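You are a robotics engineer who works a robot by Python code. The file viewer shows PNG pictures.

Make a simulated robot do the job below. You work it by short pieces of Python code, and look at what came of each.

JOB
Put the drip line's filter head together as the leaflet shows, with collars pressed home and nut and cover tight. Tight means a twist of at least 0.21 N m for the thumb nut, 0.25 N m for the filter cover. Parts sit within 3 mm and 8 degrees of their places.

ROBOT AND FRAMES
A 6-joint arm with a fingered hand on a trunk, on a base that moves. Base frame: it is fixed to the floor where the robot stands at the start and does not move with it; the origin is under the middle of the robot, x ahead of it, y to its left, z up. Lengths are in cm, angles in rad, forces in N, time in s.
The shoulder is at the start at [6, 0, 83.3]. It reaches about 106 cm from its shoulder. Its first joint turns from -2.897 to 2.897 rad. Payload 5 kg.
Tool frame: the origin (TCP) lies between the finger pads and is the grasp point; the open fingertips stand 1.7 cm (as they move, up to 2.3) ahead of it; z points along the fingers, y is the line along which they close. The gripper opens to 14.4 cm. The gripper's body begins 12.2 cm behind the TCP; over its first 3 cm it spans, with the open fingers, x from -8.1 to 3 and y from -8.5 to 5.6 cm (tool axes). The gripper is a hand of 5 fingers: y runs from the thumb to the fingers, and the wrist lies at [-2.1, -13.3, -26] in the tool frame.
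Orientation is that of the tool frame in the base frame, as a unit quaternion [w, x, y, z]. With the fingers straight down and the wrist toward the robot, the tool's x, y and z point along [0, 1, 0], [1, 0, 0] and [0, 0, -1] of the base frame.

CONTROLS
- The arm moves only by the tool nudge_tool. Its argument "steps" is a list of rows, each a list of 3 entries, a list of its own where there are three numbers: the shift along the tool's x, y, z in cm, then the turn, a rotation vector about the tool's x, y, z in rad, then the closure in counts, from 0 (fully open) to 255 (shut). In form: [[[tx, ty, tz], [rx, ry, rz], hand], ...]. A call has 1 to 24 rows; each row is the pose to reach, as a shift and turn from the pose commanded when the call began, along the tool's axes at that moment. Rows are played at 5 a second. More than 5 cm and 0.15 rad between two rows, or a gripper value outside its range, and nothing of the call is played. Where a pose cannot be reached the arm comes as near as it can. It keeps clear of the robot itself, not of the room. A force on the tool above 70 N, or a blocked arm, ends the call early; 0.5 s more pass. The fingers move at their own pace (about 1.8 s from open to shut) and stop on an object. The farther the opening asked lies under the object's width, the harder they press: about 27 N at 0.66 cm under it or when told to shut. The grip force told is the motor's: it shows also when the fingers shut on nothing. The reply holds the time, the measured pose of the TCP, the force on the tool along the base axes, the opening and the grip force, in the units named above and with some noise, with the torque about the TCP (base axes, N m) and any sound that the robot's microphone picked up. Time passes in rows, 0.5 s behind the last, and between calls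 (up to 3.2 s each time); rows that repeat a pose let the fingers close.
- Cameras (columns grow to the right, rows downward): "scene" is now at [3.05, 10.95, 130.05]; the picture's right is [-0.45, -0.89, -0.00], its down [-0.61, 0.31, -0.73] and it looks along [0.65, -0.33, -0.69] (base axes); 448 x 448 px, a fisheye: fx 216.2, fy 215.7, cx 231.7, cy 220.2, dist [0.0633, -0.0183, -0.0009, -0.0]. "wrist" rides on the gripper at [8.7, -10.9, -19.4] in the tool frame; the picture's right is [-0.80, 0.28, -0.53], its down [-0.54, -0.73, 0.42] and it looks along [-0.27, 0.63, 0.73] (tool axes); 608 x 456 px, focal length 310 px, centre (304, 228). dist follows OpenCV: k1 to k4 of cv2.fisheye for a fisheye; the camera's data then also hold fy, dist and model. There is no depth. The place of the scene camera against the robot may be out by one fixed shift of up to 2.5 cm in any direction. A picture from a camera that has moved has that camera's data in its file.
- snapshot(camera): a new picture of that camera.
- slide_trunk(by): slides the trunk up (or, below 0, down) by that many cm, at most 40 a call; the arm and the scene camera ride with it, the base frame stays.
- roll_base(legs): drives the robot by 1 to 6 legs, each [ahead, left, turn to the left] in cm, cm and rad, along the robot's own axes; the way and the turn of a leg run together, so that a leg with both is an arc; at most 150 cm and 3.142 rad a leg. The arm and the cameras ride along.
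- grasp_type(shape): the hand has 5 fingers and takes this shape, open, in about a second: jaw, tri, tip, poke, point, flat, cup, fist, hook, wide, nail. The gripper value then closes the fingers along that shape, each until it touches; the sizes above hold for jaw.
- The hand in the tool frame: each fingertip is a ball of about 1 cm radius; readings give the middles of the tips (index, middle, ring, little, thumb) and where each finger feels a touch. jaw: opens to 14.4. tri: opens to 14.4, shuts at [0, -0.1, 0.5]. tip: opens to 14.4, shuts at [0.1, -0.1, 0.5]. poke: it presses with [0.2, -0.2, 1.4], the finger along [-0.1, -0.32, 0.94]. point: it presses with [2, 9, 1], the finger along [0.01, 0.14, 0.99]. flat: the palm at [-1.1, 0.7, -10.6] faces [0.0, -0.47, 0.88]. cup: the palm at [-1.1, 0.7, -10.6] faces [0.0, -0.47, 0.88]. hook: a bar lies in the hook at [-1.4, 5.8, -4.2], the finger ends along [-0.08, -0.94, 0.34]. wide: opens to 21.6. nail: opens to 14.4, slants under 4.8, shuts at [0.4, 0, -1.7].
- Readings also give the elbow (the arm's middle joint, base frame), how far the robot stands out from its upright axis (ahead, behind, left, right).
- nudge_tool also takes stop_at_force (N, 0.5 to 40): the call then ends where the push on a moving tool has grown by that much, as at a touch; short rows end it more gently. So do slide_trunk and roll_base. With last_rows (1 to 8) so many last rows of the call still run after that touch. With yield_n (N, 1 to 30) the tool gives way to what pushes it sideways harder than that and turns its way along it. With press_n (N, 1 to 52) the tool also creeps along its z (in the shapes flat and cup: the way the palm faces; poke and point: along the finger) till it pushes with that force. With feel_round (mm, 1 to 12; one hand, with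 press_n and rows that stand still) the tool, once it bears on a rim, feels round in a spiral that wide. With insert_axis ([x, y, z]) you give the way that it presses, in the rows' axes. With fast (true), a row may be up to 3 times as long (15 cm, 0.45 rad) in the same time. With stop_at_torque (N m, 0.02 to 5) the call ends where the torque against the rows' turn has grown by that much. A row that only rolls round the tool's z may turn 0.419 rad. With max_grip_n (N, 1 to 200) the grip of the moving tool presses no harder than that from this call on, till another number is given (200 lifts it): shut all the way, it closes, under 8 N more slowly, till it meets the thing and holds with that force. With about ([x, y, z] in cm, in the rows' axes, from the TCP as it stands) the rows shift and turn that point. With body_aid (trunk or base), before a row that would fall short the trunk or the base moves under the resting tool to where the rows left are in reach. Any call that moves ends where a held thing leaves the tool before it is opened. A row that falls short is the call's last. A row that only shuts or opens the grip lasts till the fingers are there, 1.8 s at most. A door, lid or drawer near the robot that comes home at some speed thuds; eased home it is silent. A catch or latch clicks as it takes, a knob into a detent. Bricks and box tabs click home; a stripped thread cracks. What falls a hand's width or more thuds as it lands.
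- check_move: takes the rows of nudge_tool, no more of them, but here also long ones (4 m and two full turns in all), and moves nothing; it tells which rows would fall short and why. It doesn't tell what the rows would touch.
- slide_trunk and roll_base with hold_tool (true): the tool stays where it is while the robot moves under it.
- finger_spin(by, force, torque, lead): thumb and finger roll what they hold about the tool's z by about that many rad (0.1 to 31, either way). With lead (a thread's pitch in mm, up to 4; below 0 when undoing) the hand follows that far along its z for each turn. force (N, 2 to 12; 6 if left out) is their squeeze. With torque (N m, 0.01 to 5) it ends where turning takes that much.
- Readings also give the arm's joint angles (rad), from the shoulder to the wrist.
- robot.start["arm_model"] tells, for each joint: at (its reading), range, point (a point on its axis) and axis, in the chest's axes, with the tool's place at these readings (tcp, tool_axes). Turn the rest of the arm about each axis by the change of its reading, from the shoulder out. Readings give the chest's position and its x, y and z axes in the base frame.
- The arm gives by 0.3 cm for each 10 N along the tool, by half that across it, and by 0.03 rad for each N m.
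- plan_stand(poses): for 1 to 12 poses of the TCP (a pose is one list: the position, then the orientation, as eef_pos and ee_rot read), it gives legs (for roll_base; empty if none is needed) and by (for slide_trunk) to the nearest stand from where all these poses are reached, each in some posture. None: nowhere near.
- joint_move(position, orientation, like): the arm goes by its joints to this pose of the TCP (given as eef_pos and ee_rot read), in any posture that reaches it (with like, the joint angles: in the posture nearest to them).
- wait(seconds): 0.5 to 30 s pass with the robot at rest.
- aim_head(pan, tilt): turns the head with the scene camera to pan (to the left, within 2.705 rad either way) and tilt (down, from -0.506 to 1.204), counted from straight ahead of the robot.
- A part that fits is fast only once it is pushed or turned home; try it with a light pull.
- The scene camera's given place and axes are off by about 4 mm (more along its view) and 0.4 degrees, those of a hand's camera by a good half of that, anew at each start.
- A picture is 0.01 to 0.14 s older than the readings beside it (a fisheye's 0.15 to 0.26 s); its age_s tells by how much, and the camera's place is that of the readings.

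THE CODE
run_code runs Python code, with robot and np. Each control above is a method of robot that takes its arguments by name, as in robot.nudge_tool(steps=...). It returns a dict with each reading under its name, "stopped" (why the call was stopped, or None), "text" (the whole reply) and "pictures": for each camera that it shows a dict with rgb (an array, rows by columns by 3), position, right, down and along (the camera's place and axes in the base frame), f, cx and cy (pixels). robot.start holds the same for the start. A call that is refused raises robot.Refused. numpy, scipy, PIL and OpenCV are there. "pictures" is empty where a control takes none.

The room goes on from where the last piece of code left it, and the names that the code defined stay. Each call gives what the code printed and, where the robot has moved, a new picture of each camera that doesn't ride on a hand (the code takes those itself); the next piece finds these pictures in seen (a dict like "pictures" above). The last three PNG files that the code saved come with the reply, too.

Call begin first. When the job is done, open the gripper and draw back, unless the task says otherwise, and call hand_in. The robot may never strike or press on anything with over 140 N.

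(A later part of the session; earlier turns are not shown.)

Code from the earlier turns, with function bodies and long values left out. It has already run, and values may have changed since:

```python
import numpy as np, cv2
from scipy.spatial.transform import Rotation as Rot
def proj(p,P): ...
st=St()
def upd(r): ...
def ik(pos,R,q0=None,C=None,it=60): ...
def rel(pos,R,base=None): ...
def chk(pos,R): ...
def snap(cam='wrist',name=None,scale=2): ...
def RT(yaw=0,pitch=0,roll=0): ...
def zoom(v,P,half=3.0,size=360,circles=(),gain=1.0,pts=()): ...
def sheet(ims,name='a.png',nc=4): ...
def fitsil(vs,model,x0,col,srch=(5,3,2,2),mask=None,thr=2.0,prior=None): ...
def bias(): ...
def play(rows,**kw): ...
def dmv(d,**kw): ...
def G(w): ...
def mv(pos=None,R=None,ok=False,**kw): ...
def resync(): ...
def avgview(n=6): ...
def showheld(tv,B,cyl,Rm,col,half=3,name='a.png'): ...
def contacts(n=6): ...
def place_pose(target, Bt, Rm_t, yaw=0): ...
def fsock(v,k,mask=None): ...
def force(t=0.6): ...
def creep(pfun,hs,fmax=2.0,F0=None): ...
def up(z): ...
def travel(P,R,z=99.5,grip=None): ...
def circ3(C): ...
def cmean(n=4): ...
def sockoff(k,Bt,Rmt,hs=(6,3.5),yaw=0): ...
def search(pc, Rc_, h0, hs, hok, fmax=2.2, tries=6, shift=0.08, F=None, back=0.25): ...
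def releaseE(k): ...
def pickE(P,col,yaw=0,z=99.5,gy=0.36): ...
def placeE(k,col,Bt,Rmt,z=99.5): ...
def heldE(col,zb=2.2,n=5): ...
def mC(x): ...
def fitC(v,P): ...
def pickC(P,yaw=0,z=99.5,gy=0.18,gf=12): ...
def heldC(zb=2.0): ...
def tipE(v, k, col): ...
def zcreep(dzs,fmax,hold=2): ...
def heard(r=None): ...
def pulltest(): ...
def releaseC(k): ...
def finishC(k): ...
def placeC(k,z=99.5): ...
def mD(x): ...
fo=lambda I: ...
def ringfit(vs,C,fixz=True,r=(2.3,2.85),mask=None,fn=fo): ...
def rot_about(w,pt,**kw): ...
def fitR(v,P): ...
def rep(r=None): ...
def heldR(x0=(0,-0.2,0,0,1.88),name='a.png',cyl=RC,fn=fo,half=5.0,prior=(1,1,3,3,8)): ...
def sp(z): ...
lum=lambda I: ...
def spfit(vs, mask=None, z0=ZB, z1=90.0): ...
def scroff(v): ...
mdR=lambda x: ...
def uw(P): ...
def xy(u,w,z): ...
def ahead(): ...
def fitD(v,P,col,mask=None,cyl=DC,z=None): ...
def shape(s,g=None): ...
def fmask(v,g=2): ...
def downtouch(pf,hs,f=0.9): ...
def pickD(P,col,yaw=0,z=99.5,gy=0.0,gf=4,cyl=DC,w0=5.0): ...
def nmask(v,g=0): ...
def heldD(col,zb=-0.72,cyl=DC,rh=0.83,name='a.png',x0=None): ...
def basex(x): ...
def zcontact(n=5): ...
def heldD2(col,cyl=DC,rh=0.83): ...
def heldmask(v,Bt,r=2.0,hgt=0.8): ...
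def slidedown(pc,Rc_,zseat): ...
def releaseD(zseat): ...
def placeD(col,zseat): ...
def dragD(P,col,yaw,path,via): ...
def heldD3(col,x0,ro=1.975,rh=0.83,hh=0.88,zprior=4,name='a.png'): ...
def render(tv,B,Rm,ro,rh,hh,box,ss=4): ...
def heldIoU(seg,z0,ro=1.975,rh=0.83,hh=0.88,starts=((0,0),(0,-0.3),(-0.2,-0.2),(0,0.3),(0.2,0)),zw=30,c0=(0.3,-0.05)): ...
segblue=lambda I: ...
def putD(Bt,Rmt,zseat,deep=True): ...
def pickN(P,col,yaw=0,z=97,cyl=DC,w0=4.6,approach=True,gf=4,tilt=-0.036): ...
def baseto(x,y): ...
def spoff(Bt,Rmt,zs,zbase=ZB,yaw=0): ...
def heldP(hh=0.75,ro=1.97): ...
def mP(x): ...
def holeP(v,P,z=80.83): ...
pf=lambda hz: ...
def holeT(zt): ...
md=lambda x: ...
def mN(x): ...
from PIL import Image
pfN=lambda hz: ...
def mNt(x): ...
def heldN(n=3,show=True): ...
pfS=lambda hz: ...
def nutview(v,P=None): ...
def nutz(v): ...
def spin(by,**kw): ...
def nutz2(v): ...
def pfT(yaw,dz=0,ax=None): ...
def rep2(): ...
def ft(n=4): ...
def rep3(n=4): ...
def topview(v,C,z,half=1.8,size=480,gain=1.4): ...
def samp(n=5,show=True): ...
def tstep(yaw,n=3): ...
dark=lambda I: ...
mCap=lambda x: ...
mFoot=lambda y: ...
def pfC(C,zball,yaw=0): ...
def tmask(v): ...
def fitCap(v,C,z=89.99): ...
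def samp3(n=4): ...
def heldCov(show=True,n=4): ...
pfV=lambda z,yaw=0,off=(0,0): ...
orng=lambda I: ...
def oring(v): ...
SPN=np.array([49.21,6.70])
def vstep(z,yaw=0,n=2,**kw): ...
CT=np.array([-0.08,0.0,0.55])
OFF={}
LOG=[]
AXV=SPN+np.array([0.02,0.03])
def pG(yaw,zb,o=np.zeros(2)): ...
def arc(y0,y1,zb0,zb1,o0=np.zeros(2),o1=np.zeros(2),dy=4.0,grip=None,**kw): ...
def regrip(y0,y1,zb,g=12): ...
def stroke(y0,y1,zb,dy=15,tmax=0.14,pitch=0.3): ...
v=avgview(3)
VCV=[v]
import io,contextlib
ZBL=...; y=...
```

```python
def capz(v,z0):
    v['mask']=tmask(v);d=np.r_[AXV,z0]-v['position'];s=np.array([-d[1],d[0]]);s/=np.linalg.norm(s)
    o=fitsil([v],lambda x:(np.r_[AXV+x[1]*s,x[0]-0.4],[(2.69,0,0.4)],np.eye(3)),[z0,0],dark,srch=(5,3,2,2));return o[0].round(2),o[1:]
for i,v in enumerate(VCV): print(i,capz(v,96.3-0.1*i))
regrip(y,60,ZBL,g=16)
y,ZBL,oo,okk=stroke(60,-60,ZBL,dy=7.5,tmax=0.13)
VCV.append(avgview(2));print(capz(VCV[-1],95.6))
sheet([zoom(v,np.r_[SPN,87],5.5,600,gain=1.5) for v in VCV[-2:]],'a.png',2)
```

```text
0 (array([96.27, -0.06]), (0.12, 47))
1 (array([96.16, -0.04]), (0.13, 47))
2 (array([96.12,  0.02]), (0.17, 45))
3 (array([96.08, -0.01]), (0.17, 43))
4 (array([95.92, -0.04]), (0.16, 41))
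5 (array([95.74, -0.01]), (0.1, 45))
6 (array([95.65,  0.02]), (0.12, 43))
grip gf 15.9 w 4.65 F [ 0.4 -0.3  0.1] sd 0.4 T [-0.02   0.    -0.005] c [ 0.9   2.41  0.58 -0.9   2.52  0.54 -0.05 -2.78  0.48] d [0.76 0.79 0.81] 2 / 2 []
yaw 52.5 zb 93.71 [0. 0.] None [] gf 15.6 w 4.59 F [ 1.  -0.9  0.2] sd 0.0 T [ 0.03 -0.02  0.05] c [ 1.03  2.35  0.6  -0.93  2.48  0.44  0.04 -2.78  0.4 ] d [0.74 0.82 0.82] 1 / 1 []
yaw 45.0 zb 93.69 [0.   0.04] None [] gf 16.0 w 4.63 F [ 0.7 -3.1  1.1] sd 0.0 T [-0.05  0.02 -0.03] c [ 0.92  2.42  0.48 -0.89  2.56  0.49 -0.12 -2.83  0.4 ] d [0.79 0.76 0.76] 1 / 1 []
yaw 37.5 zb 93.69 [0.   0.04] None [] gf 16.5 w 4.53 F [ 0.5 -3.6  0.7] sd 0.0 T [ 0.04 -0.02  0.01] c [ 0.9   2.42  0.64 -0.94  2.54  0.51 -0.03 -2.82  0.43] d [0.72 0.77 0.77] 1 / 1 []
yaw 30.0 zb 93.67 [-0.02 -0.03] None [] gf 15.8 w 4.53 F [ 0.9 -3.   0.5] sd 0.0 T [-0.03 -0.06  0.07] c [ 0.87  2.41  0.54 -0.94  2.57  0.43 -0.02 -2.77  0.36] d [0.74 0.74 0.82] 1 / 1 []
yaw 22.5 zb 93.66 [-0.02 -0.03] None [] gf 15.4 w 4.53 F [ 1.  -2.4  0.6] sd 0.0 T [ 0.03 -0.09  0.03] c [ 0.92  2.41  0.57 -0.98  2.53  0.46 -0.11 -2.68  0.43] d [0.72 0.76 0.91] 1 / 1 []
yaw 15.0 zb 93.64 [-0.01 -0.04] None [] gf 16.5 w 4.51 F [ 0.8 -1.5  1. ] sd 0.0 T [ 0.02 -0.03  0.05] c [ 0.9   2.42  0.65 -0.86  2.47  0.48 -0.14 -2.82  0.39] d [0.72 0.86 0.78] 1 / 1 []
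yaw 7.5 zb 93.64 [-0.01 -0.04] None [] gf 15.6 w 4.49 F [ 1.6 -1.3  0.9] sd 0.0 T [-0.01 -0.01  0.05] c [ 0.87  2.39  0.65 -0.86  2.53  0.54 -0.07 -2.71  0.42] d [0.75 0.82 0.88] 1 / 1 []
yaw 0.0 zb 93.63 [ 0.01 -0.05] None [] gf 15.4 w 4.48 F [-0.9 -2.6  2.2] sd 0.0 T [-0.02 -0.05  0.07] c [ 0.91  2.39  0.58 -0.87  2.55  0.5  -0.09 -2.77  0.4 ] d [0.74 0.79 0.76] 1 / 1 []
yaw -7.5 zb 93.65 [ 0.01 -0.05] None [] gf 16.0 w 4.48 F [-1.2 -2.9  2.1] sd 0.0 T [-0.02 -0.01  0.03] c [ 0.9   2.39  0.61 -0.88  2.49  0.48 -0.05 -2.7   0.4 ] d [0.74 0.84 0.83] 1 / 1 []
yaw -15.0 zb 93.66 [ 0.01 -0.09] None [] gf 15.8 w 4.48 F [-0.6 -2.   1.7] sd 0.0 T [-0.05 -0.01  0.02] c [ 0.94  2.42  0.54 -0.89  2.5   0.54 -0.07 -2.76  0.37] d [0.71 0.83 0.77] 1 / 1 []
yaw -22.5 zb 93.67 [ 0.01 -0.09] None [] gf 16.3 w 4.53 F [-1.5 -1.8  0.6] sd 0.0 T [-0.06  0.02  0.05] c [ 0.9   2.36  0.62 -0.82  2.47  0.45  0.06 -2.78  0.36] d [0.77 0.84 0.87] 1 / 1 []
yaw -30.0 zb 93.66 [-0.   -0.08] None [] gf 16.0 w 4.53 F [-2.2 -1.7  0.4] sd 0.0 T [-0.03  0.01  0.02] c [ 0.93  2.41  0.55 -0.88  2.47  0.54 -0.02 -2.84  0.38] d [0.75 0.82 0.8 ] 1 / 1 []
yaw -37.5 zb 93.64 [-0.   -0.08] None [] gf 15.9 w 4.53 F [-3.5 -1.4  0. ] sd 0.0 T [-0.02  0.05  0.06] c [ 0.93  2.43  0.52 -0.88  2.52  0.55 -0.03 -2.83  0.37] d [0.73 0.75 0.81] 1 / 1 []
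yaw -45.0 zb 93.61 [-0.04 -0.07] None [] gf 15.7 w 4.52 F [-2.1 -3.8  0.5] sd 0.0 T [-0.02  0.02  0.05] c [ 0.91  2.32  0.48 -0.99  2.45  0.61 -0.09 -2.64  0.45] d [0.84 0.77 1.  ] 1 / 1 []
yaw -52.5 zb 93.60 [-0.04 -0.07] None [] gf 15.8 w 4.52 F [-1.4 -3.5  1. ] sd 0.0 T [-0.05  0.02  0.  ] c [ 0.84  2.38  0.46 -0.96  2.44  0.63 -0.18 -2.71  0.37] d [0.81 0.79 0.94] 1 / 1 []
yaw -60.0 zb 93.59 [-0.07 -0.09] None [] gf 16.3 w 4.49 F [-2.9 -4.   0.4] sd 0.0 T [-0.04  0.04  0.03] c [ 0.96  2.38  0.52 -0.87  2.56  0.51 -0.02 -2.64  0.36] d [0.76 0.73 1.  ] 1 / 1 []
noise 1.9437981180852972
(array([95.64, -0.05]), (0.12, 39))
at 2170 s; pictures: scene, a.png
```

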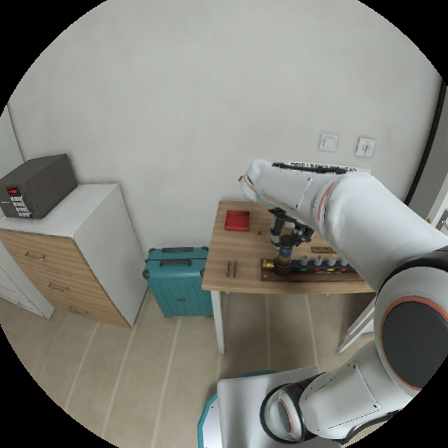

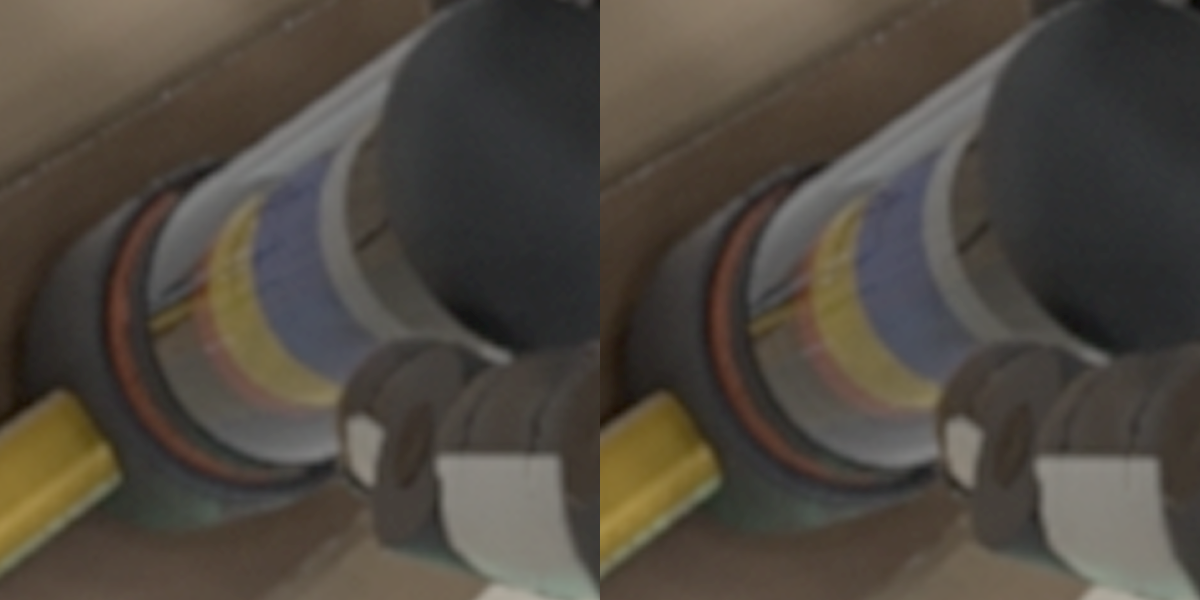

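```python
for k in range(2):
    buf=io.StringIO();n0=len(LOG)
    with contextlib.redirect_stdout(buf):
        regrip(y,60,ZBL,g=16)
        y,ZBL,oo,okk=stroke(60,-60,ZBL,dy=7.5,tmax=0.13)
        VCV.append(avgview(2))
    print('zb %.2f'%ZBL,'Tz',np.array([l[3][2] for l in LOG[n0:]]),'F',np.array([np.linalg.norm(l[2]) for l in LOG[n0:]]).round(1),capz(VCV[-1],95.5))
    if not okk: print('\n'.join(buf.getvalue().split('\n')[-6:]));break
print(y,ZBL,oo)
sheet([zoom(v,np.r_[SPN,87],5.5,600,gain=1.5) for v in VCV[-2:]],'a.png',2)
```

```text
zb 93.47 Tz [ 0.03  0.02 -0.02  0.02  0.05  0.04  0.1   0.22] F [2.  1.9 2.1 1.1 2.8 4.6 3.9 3.1] (array([95.39, -0.15]), (0.09, 51))
yaw 22.5 zb 93.50 [-0.   -0.07] None [] gf 15.9 w 4.45 F [ 2.1 -1.6  0.9] sd 0.0 T [ 0.   -0.03  0.05] c [ 0.9   2.29  0.54 -0.88  2.4   0.6   0.07 -2.93  0.39] d [0.7  0.82 0.76] 1 / 1 []
yaw 15.0 zb 93.49 [-0.   -0.06] None [] gf 16.4 w 4.45 F [ 3.6 -2.7  0.9] sd 0.0 T [ 0.01 -0.03  0.04] c [ 0.92  2.34  0.47 -0.86  2.38  0.5  -0.02 -2.78  0.42] d [0.65 0.85 0.91] 1 / 1 []
yaw 7.5 zb 93.48 [ 0.01 -0.06] None [] gf 15.8 w 4.45 F [ 2.  -3.2  0.8] sd 0.0 T [0.   0.01 0.1 ] c [ 0.83  2.29  0.51 -0.93  2.41  0.64 -0.13 -2.86  0.38] d [0.74 0.8  0.86] 1 / 1 []
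yaw 0.0 zb 93.47 [-0.   -0.09] None [] gf 16.3 w 4.45 F [ 2.5 -1.6  0.6] sd 0.0 T [-0.01 -0.02  0.22] c [ 0.89  2.27  0.57 -0.9   2.48  0.55 -0.06 -2.81  0.38] d [0.73 0.73 0.94] 1 / 1 []
noise 4.457293422361916

0.0 93.47499999999997 [-0.001 -0.086]
at 2191 s; pictures: scene, a.png
```

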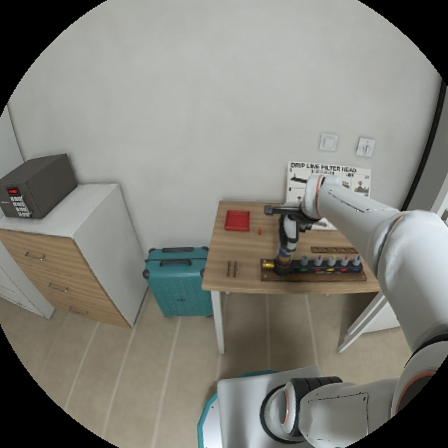

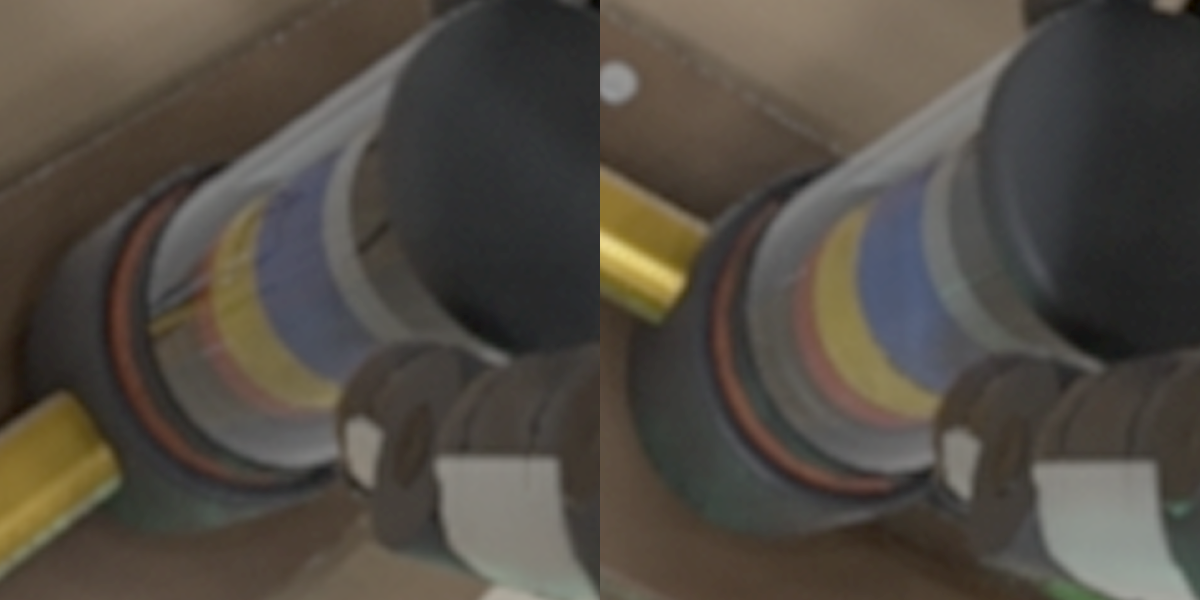

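```python
s=samp3(5)
for k in range(10):
    if s['T'][2]>0.325: break
    r=arc(y,y-1.5,ZBL,ZBL,oo,oo);y-=1.5;h=heard(r);print('yaw',y,r['stopped'],h,end=' ');s=samp3(5)
    if r['stopped'] or h or s['sd']>2: break
s=samp3(8)
```

```text
gf 15.8 w 4.33 F [ 2.  -2.2  1.1] sd 0.5 T [0.014 0.056 0.246] c [ 0.89  2.3   0.47 -0.91  2.51  0.48 -0.1  -2.82  0.48] d [0.69 0.7  0.89] 5 / 5 []
yaw -1.5 None [] gf 16.2 w 4.35 F [ 2.1 -1.9  0.8] sd 0.6 T [0.01  0.044 0.276] c [ 0.91  2.3   0.47 -0.89  2.38  0.48 -0.04 -2.8   0.5 ] d [0.69 0.82 0.91] 5 / 5 []
yaw -3.0 None [] gf 16.4 w 4.35 F [ 2.2 -2.2  1. ] sd 0.5 T [0.02  0.022 0.304] c [ 0.92  2.29  0.5  -0.89  2.37  0.52  0.02 -2.8   0.5 ] d [0.69 0.83 0.9 ] 5 / 5 []
yaw -4.5 None [] gf 16.4 w 4.29 F [ 1.8 -4.2  0.9] sd 0.5 T [0.    0.042 0.316] c [ 0.87  2.33  0.52 -0.9   2.42  0.51 -0.08 -2.79  0.5 ] d [0.78 0.79 0.91] 5 / 5 []
yaw -6.0 None [] gf 16.1 w 4.29 F [ 1.8 -2.5  1. ] sd 0.7 T [0.026 0.034 0.376] c [ 0.91  2.43  0.6  -0.87  2.39  0.51  0.01 -2.79  0.5 ] d [0.66 0.82 0.91] 5 / 5 []
gf 15.6 w 4.35 F [ 1.9 -2.4  0.7] sd 0.5 T [0.021 0.056 0.322] c [ 0.8   2.4   0.5  -0.78  2.38  0.51 -0.   -2.81  0.5 ] d [0.76 0.8  0.89] 8 / 8 []
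at 2210 s; pictures: scene
```

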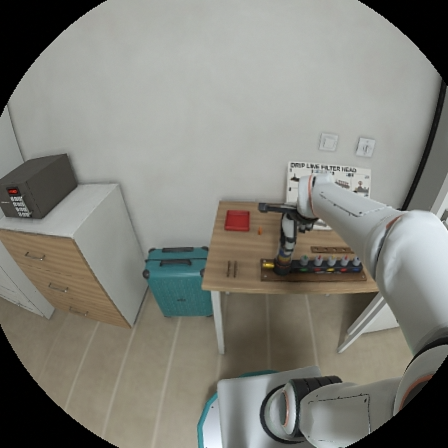

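```python
play([[[0,0,0],[0,0,0],G(7.4)]]*4);print(heard());F,T=ft(6);print(F,T,st.r['gripper_width'])
dmv([0,0,2],quiet=True,step=0.7,stop_at_force=4);dmv([0,0,6],quiet=True,step=2)
VF=[]
for (u_,w_,z_,yw,pt) in[(50,8,101,0,-25),(52,-6,99,0,-25),(52,-22,99,0,-25),(50,-4,104,-50,0)]:
    mv(xy(u_,w_,z_),RT(yw,pt),step=3,stop_at_force=4);VF.append(avgview(3))
sheet([v['rgb'] for v in VF],'w.png',2)
sheet([zoom(VF[0],np.r_[SPN,89],9,800,gain=1.4),zoom(VF[3],np.r_[SPN,89],9,800,gain=1.4)],'a.png',2)
```

```text
[]
[ 0.165 -0.012 -0.033] [-0.002 -0.008 -0.005] 7.4
noise 1.0873342630971465
noise 3.481484227117361
noise 5.179223378950803
noise 1.4087864304314575
at 2244 s; pictures: scene, w.png, a.png
```

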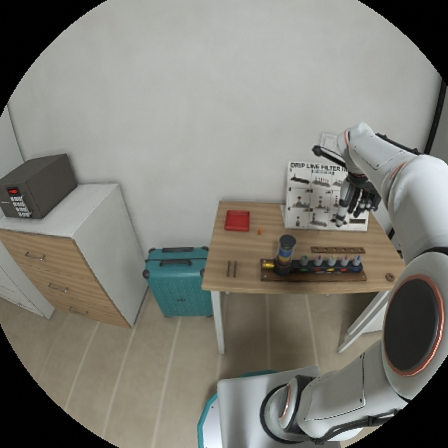

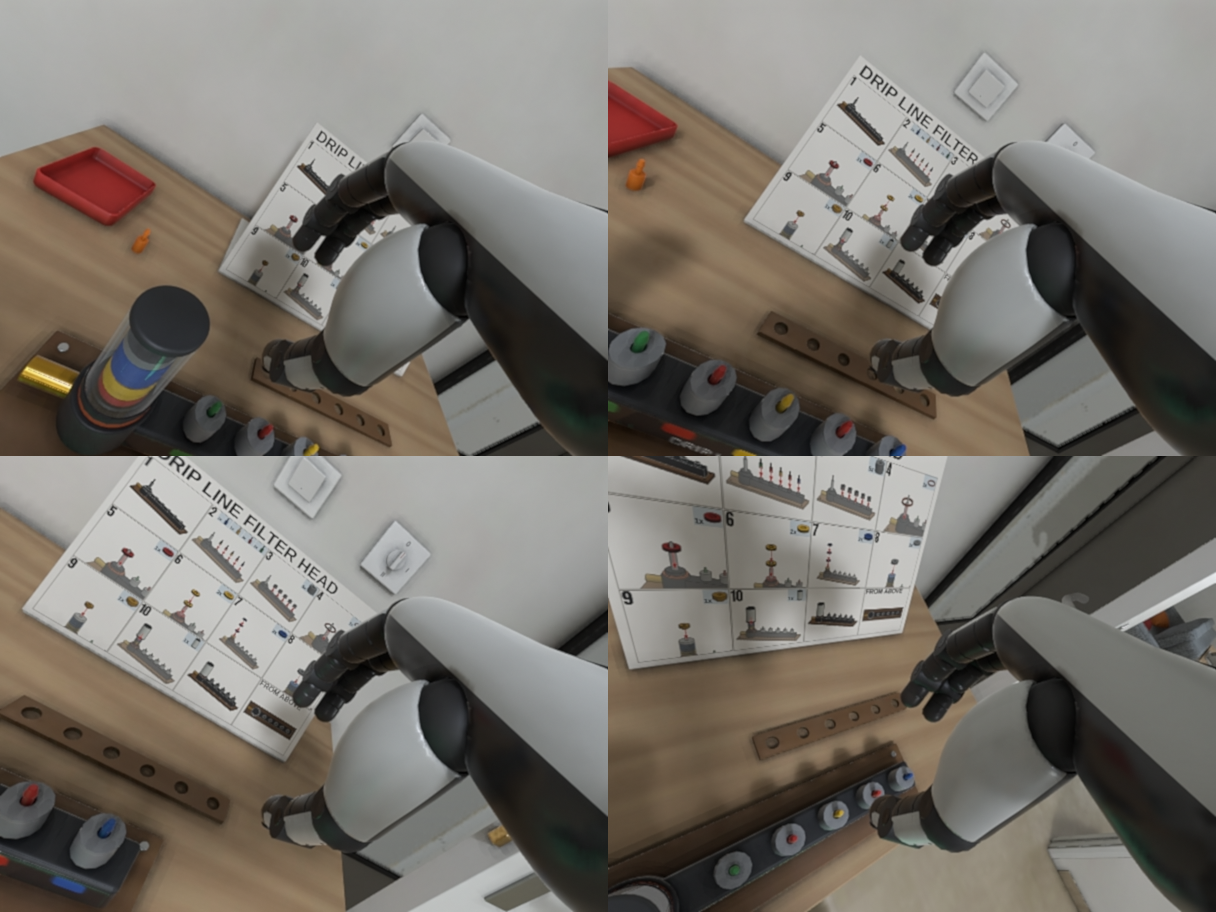

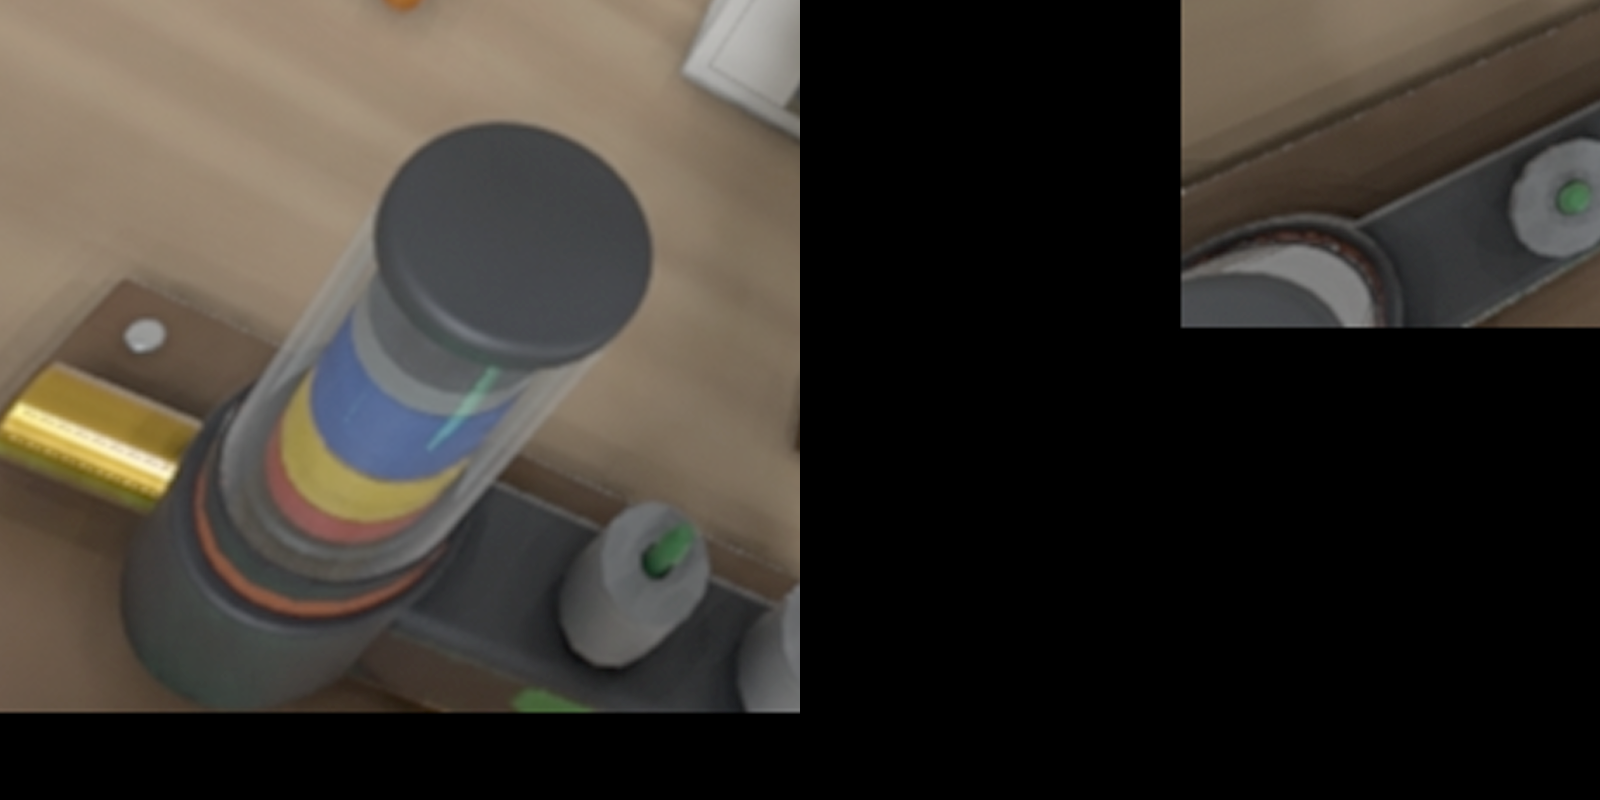

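```python
im=VF[3]['rgb'][110:225,0:320]
a=cv2.resize(im,None,fx=5,fy=5,interpolation=cv2.INTER_CUBIC)
Image.fromarray((255*(a/255.)**(1/1.3)).astype(np.uint8)).save('l.png')
# low side views of the head
VG=[]
for (u_,w_,z_,yw,pt) in[(53,4,101,0,-42),(52,-14,99,0,-42)]:
    p_=xy(u_,w_,z_);R_=RT(yw,pt);q,e=ik(p_,R_);t=chk(p_,R_);print(q,e,t.split('\n')[0])
```

```text
[ 0.617 -0.351  0.     2.475 -0.789 -0.639  0.948] 0.0006126688877081026 would fall short: row 1 (row 1: the arm can't take that pose from this posture; short by 3.2 cm and 0.401 rad; another posture of the arm reaches the last pose; with body_aid the robot looks for a place from which the rows are in reach)
[ 1.056 -0.006  0.     2.209  1.555  1.068 -2.516] 0.003101659310117889 every row is in reach
at 2244 s; pictures: scene, l.png
```

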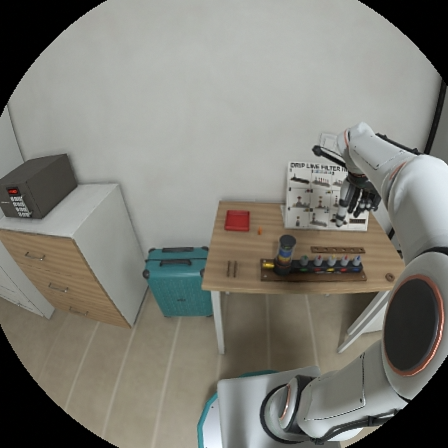

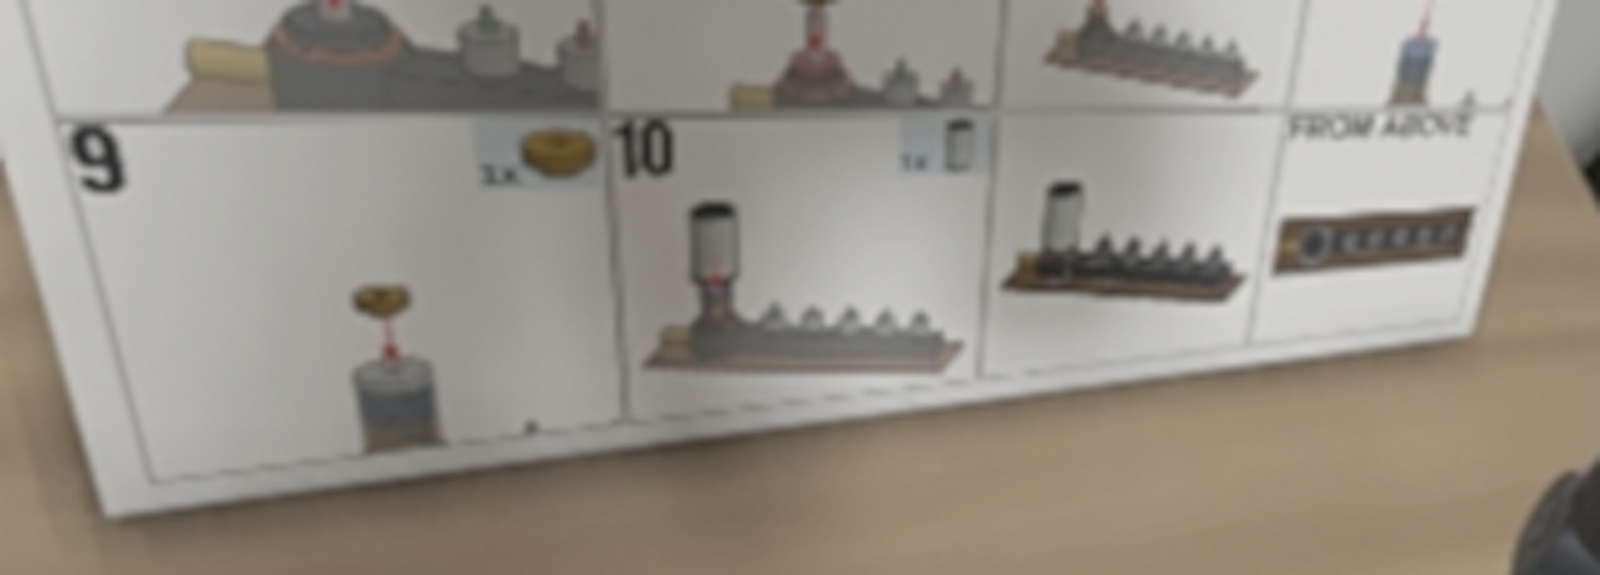

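```python
mv(xy(48,-6,114),RT(-20),step=3)
play([[[0,0,0],[0,0,0],0]]*4,max_grip_n=200)
r=upd(robot.roll_base(legs=[[-15,0,0]]));resync();print(r['stopped'],r['eef_pos'],r['gripper_width'])
upd(robot.wait(seconds=3));print(st.r['text'])
s=snap('scene');u=proj(s,np.r_[xy(62,5,82)]) if False else None
Image.fromarray(s['rgb'][140:290,195:395]).resize((1200,900),Image.LANCZOS).save('s.png')
v=avgview(3);Image.fromarray(v['rgb']).resize((1216,912),Image.LANCZOS).save('w.png')
```

```text
None [31.45, -13.99, 113.8] 14.24
time: 2252.8
eef_pos: [31.32, -13.95, 113.89]
ee_rot: [-0.001, 0.865, 0.501, 0.002]
ft_force: [0.3, -0.9, 0.9]
mean force: [0.04, -0.1, -0.07]
ft_torque: [-0.02, 0.02, 0.02]
gripper_width: 14.24
grasp_force: 0.0
shape: tri
fingertips: [[1.3, 8.18, 0.49], [-1.17, 8.19, 0.58], [-3.5, -1.01, -7.88], [-5.25, -1.21, -8.85], [0.0, -8.31, 0.27]]
joint angles: [0.637, -0.145, 0.0, 1.588, -0.258, 1.246, -0.48]
elbow: [-13.55, 14.79, 130.65]
trunk travel left (down, up): [-36.2, 22.8]
robot x, y, heading: [-18.6, 14.05, -0.003]
stands out: [59.4, 31.9, 31.9, 37.2]
chest position: [-18.47, 14.02, 95.31]
chest axes: [[1.0, -0.004, -0.0004], [0.004, 1.0, 0.0002], [0.0004, -0.0002, 1.0]]
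head pan, tilt: [-0.098, 0.651]
noise 1.2808762437200754
at 2253 s; pictures: scene, s.png, w.png
```

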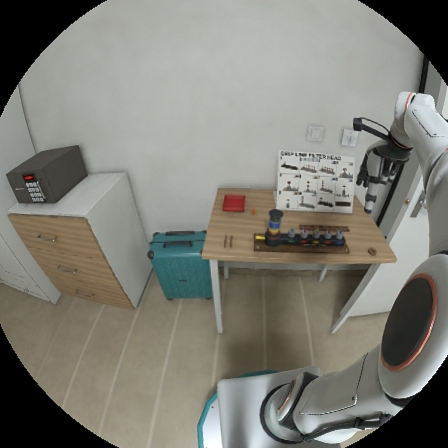

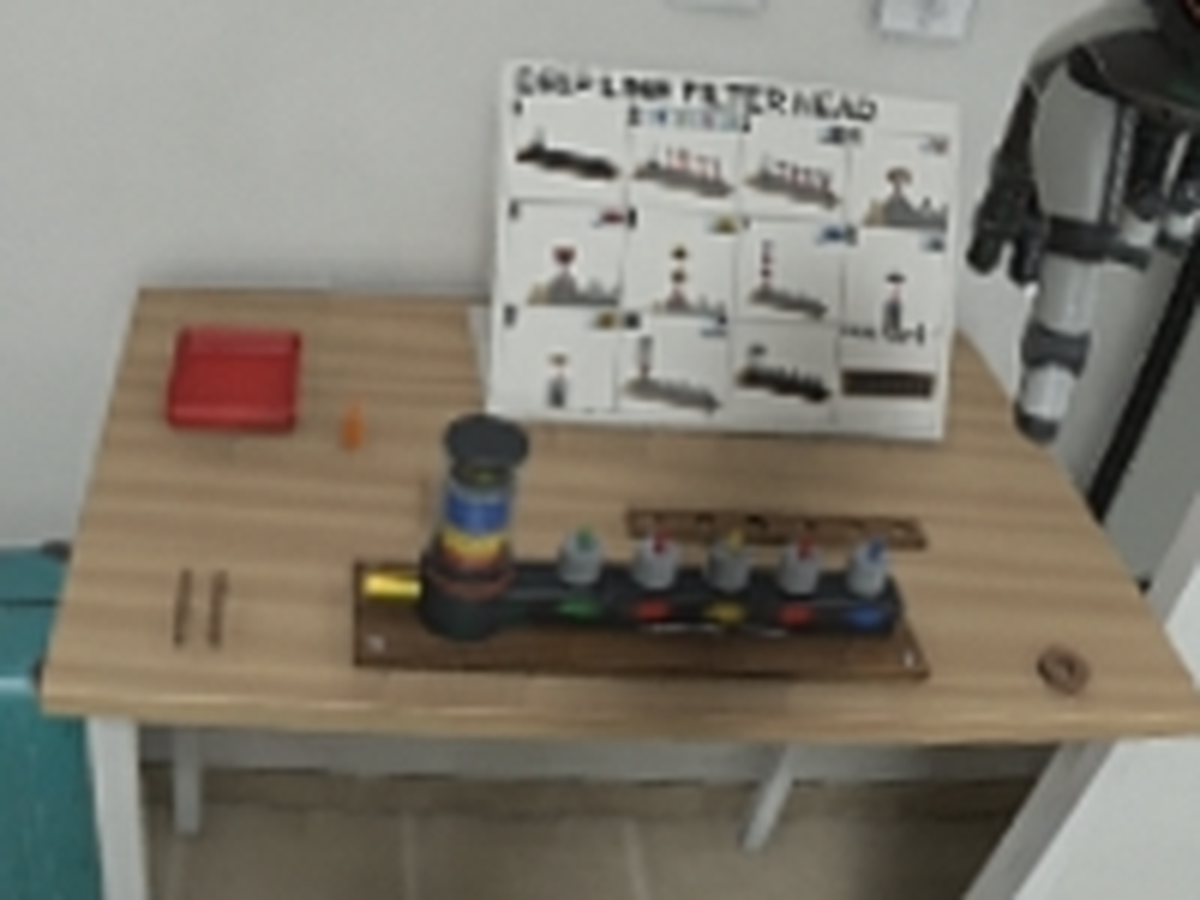

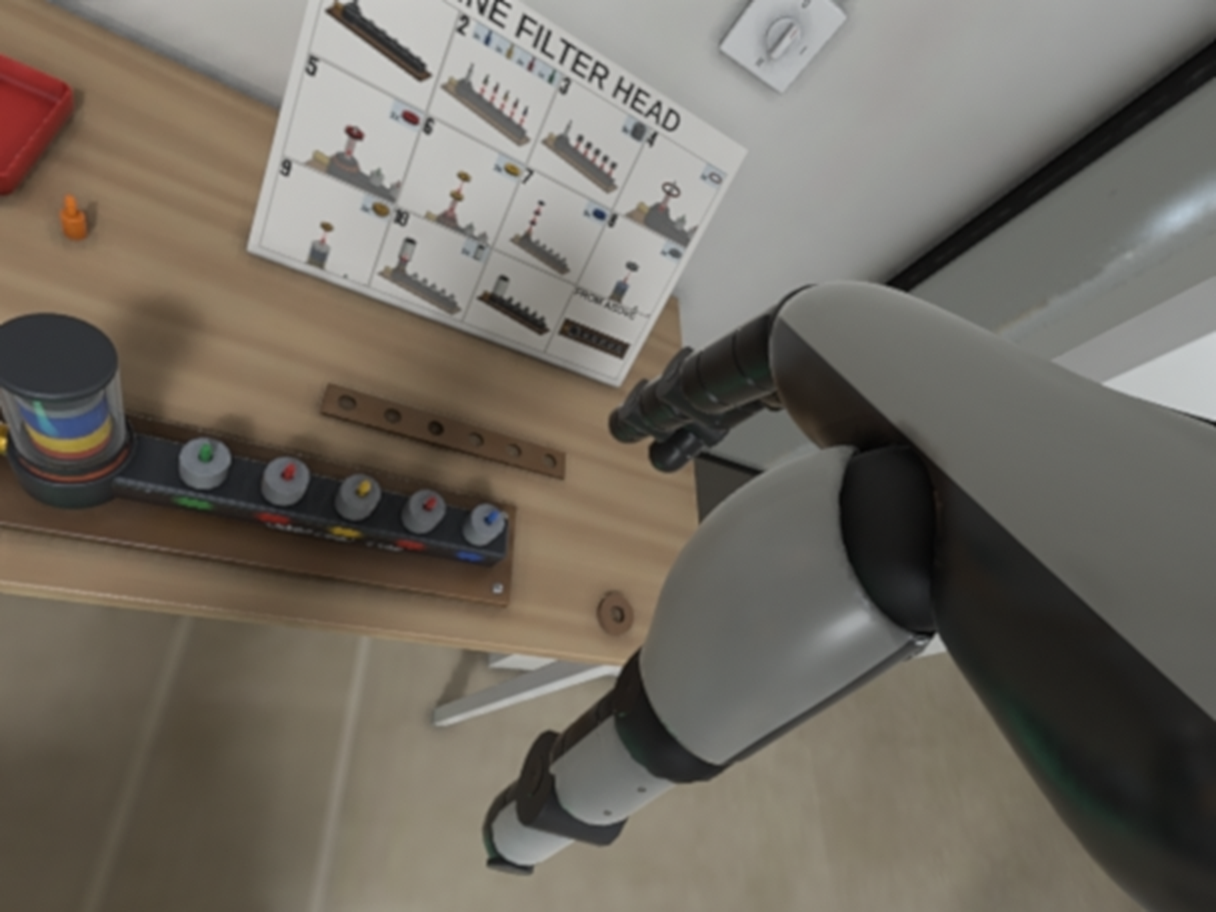

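Request:
hand_in()

```text
Handed in.
```

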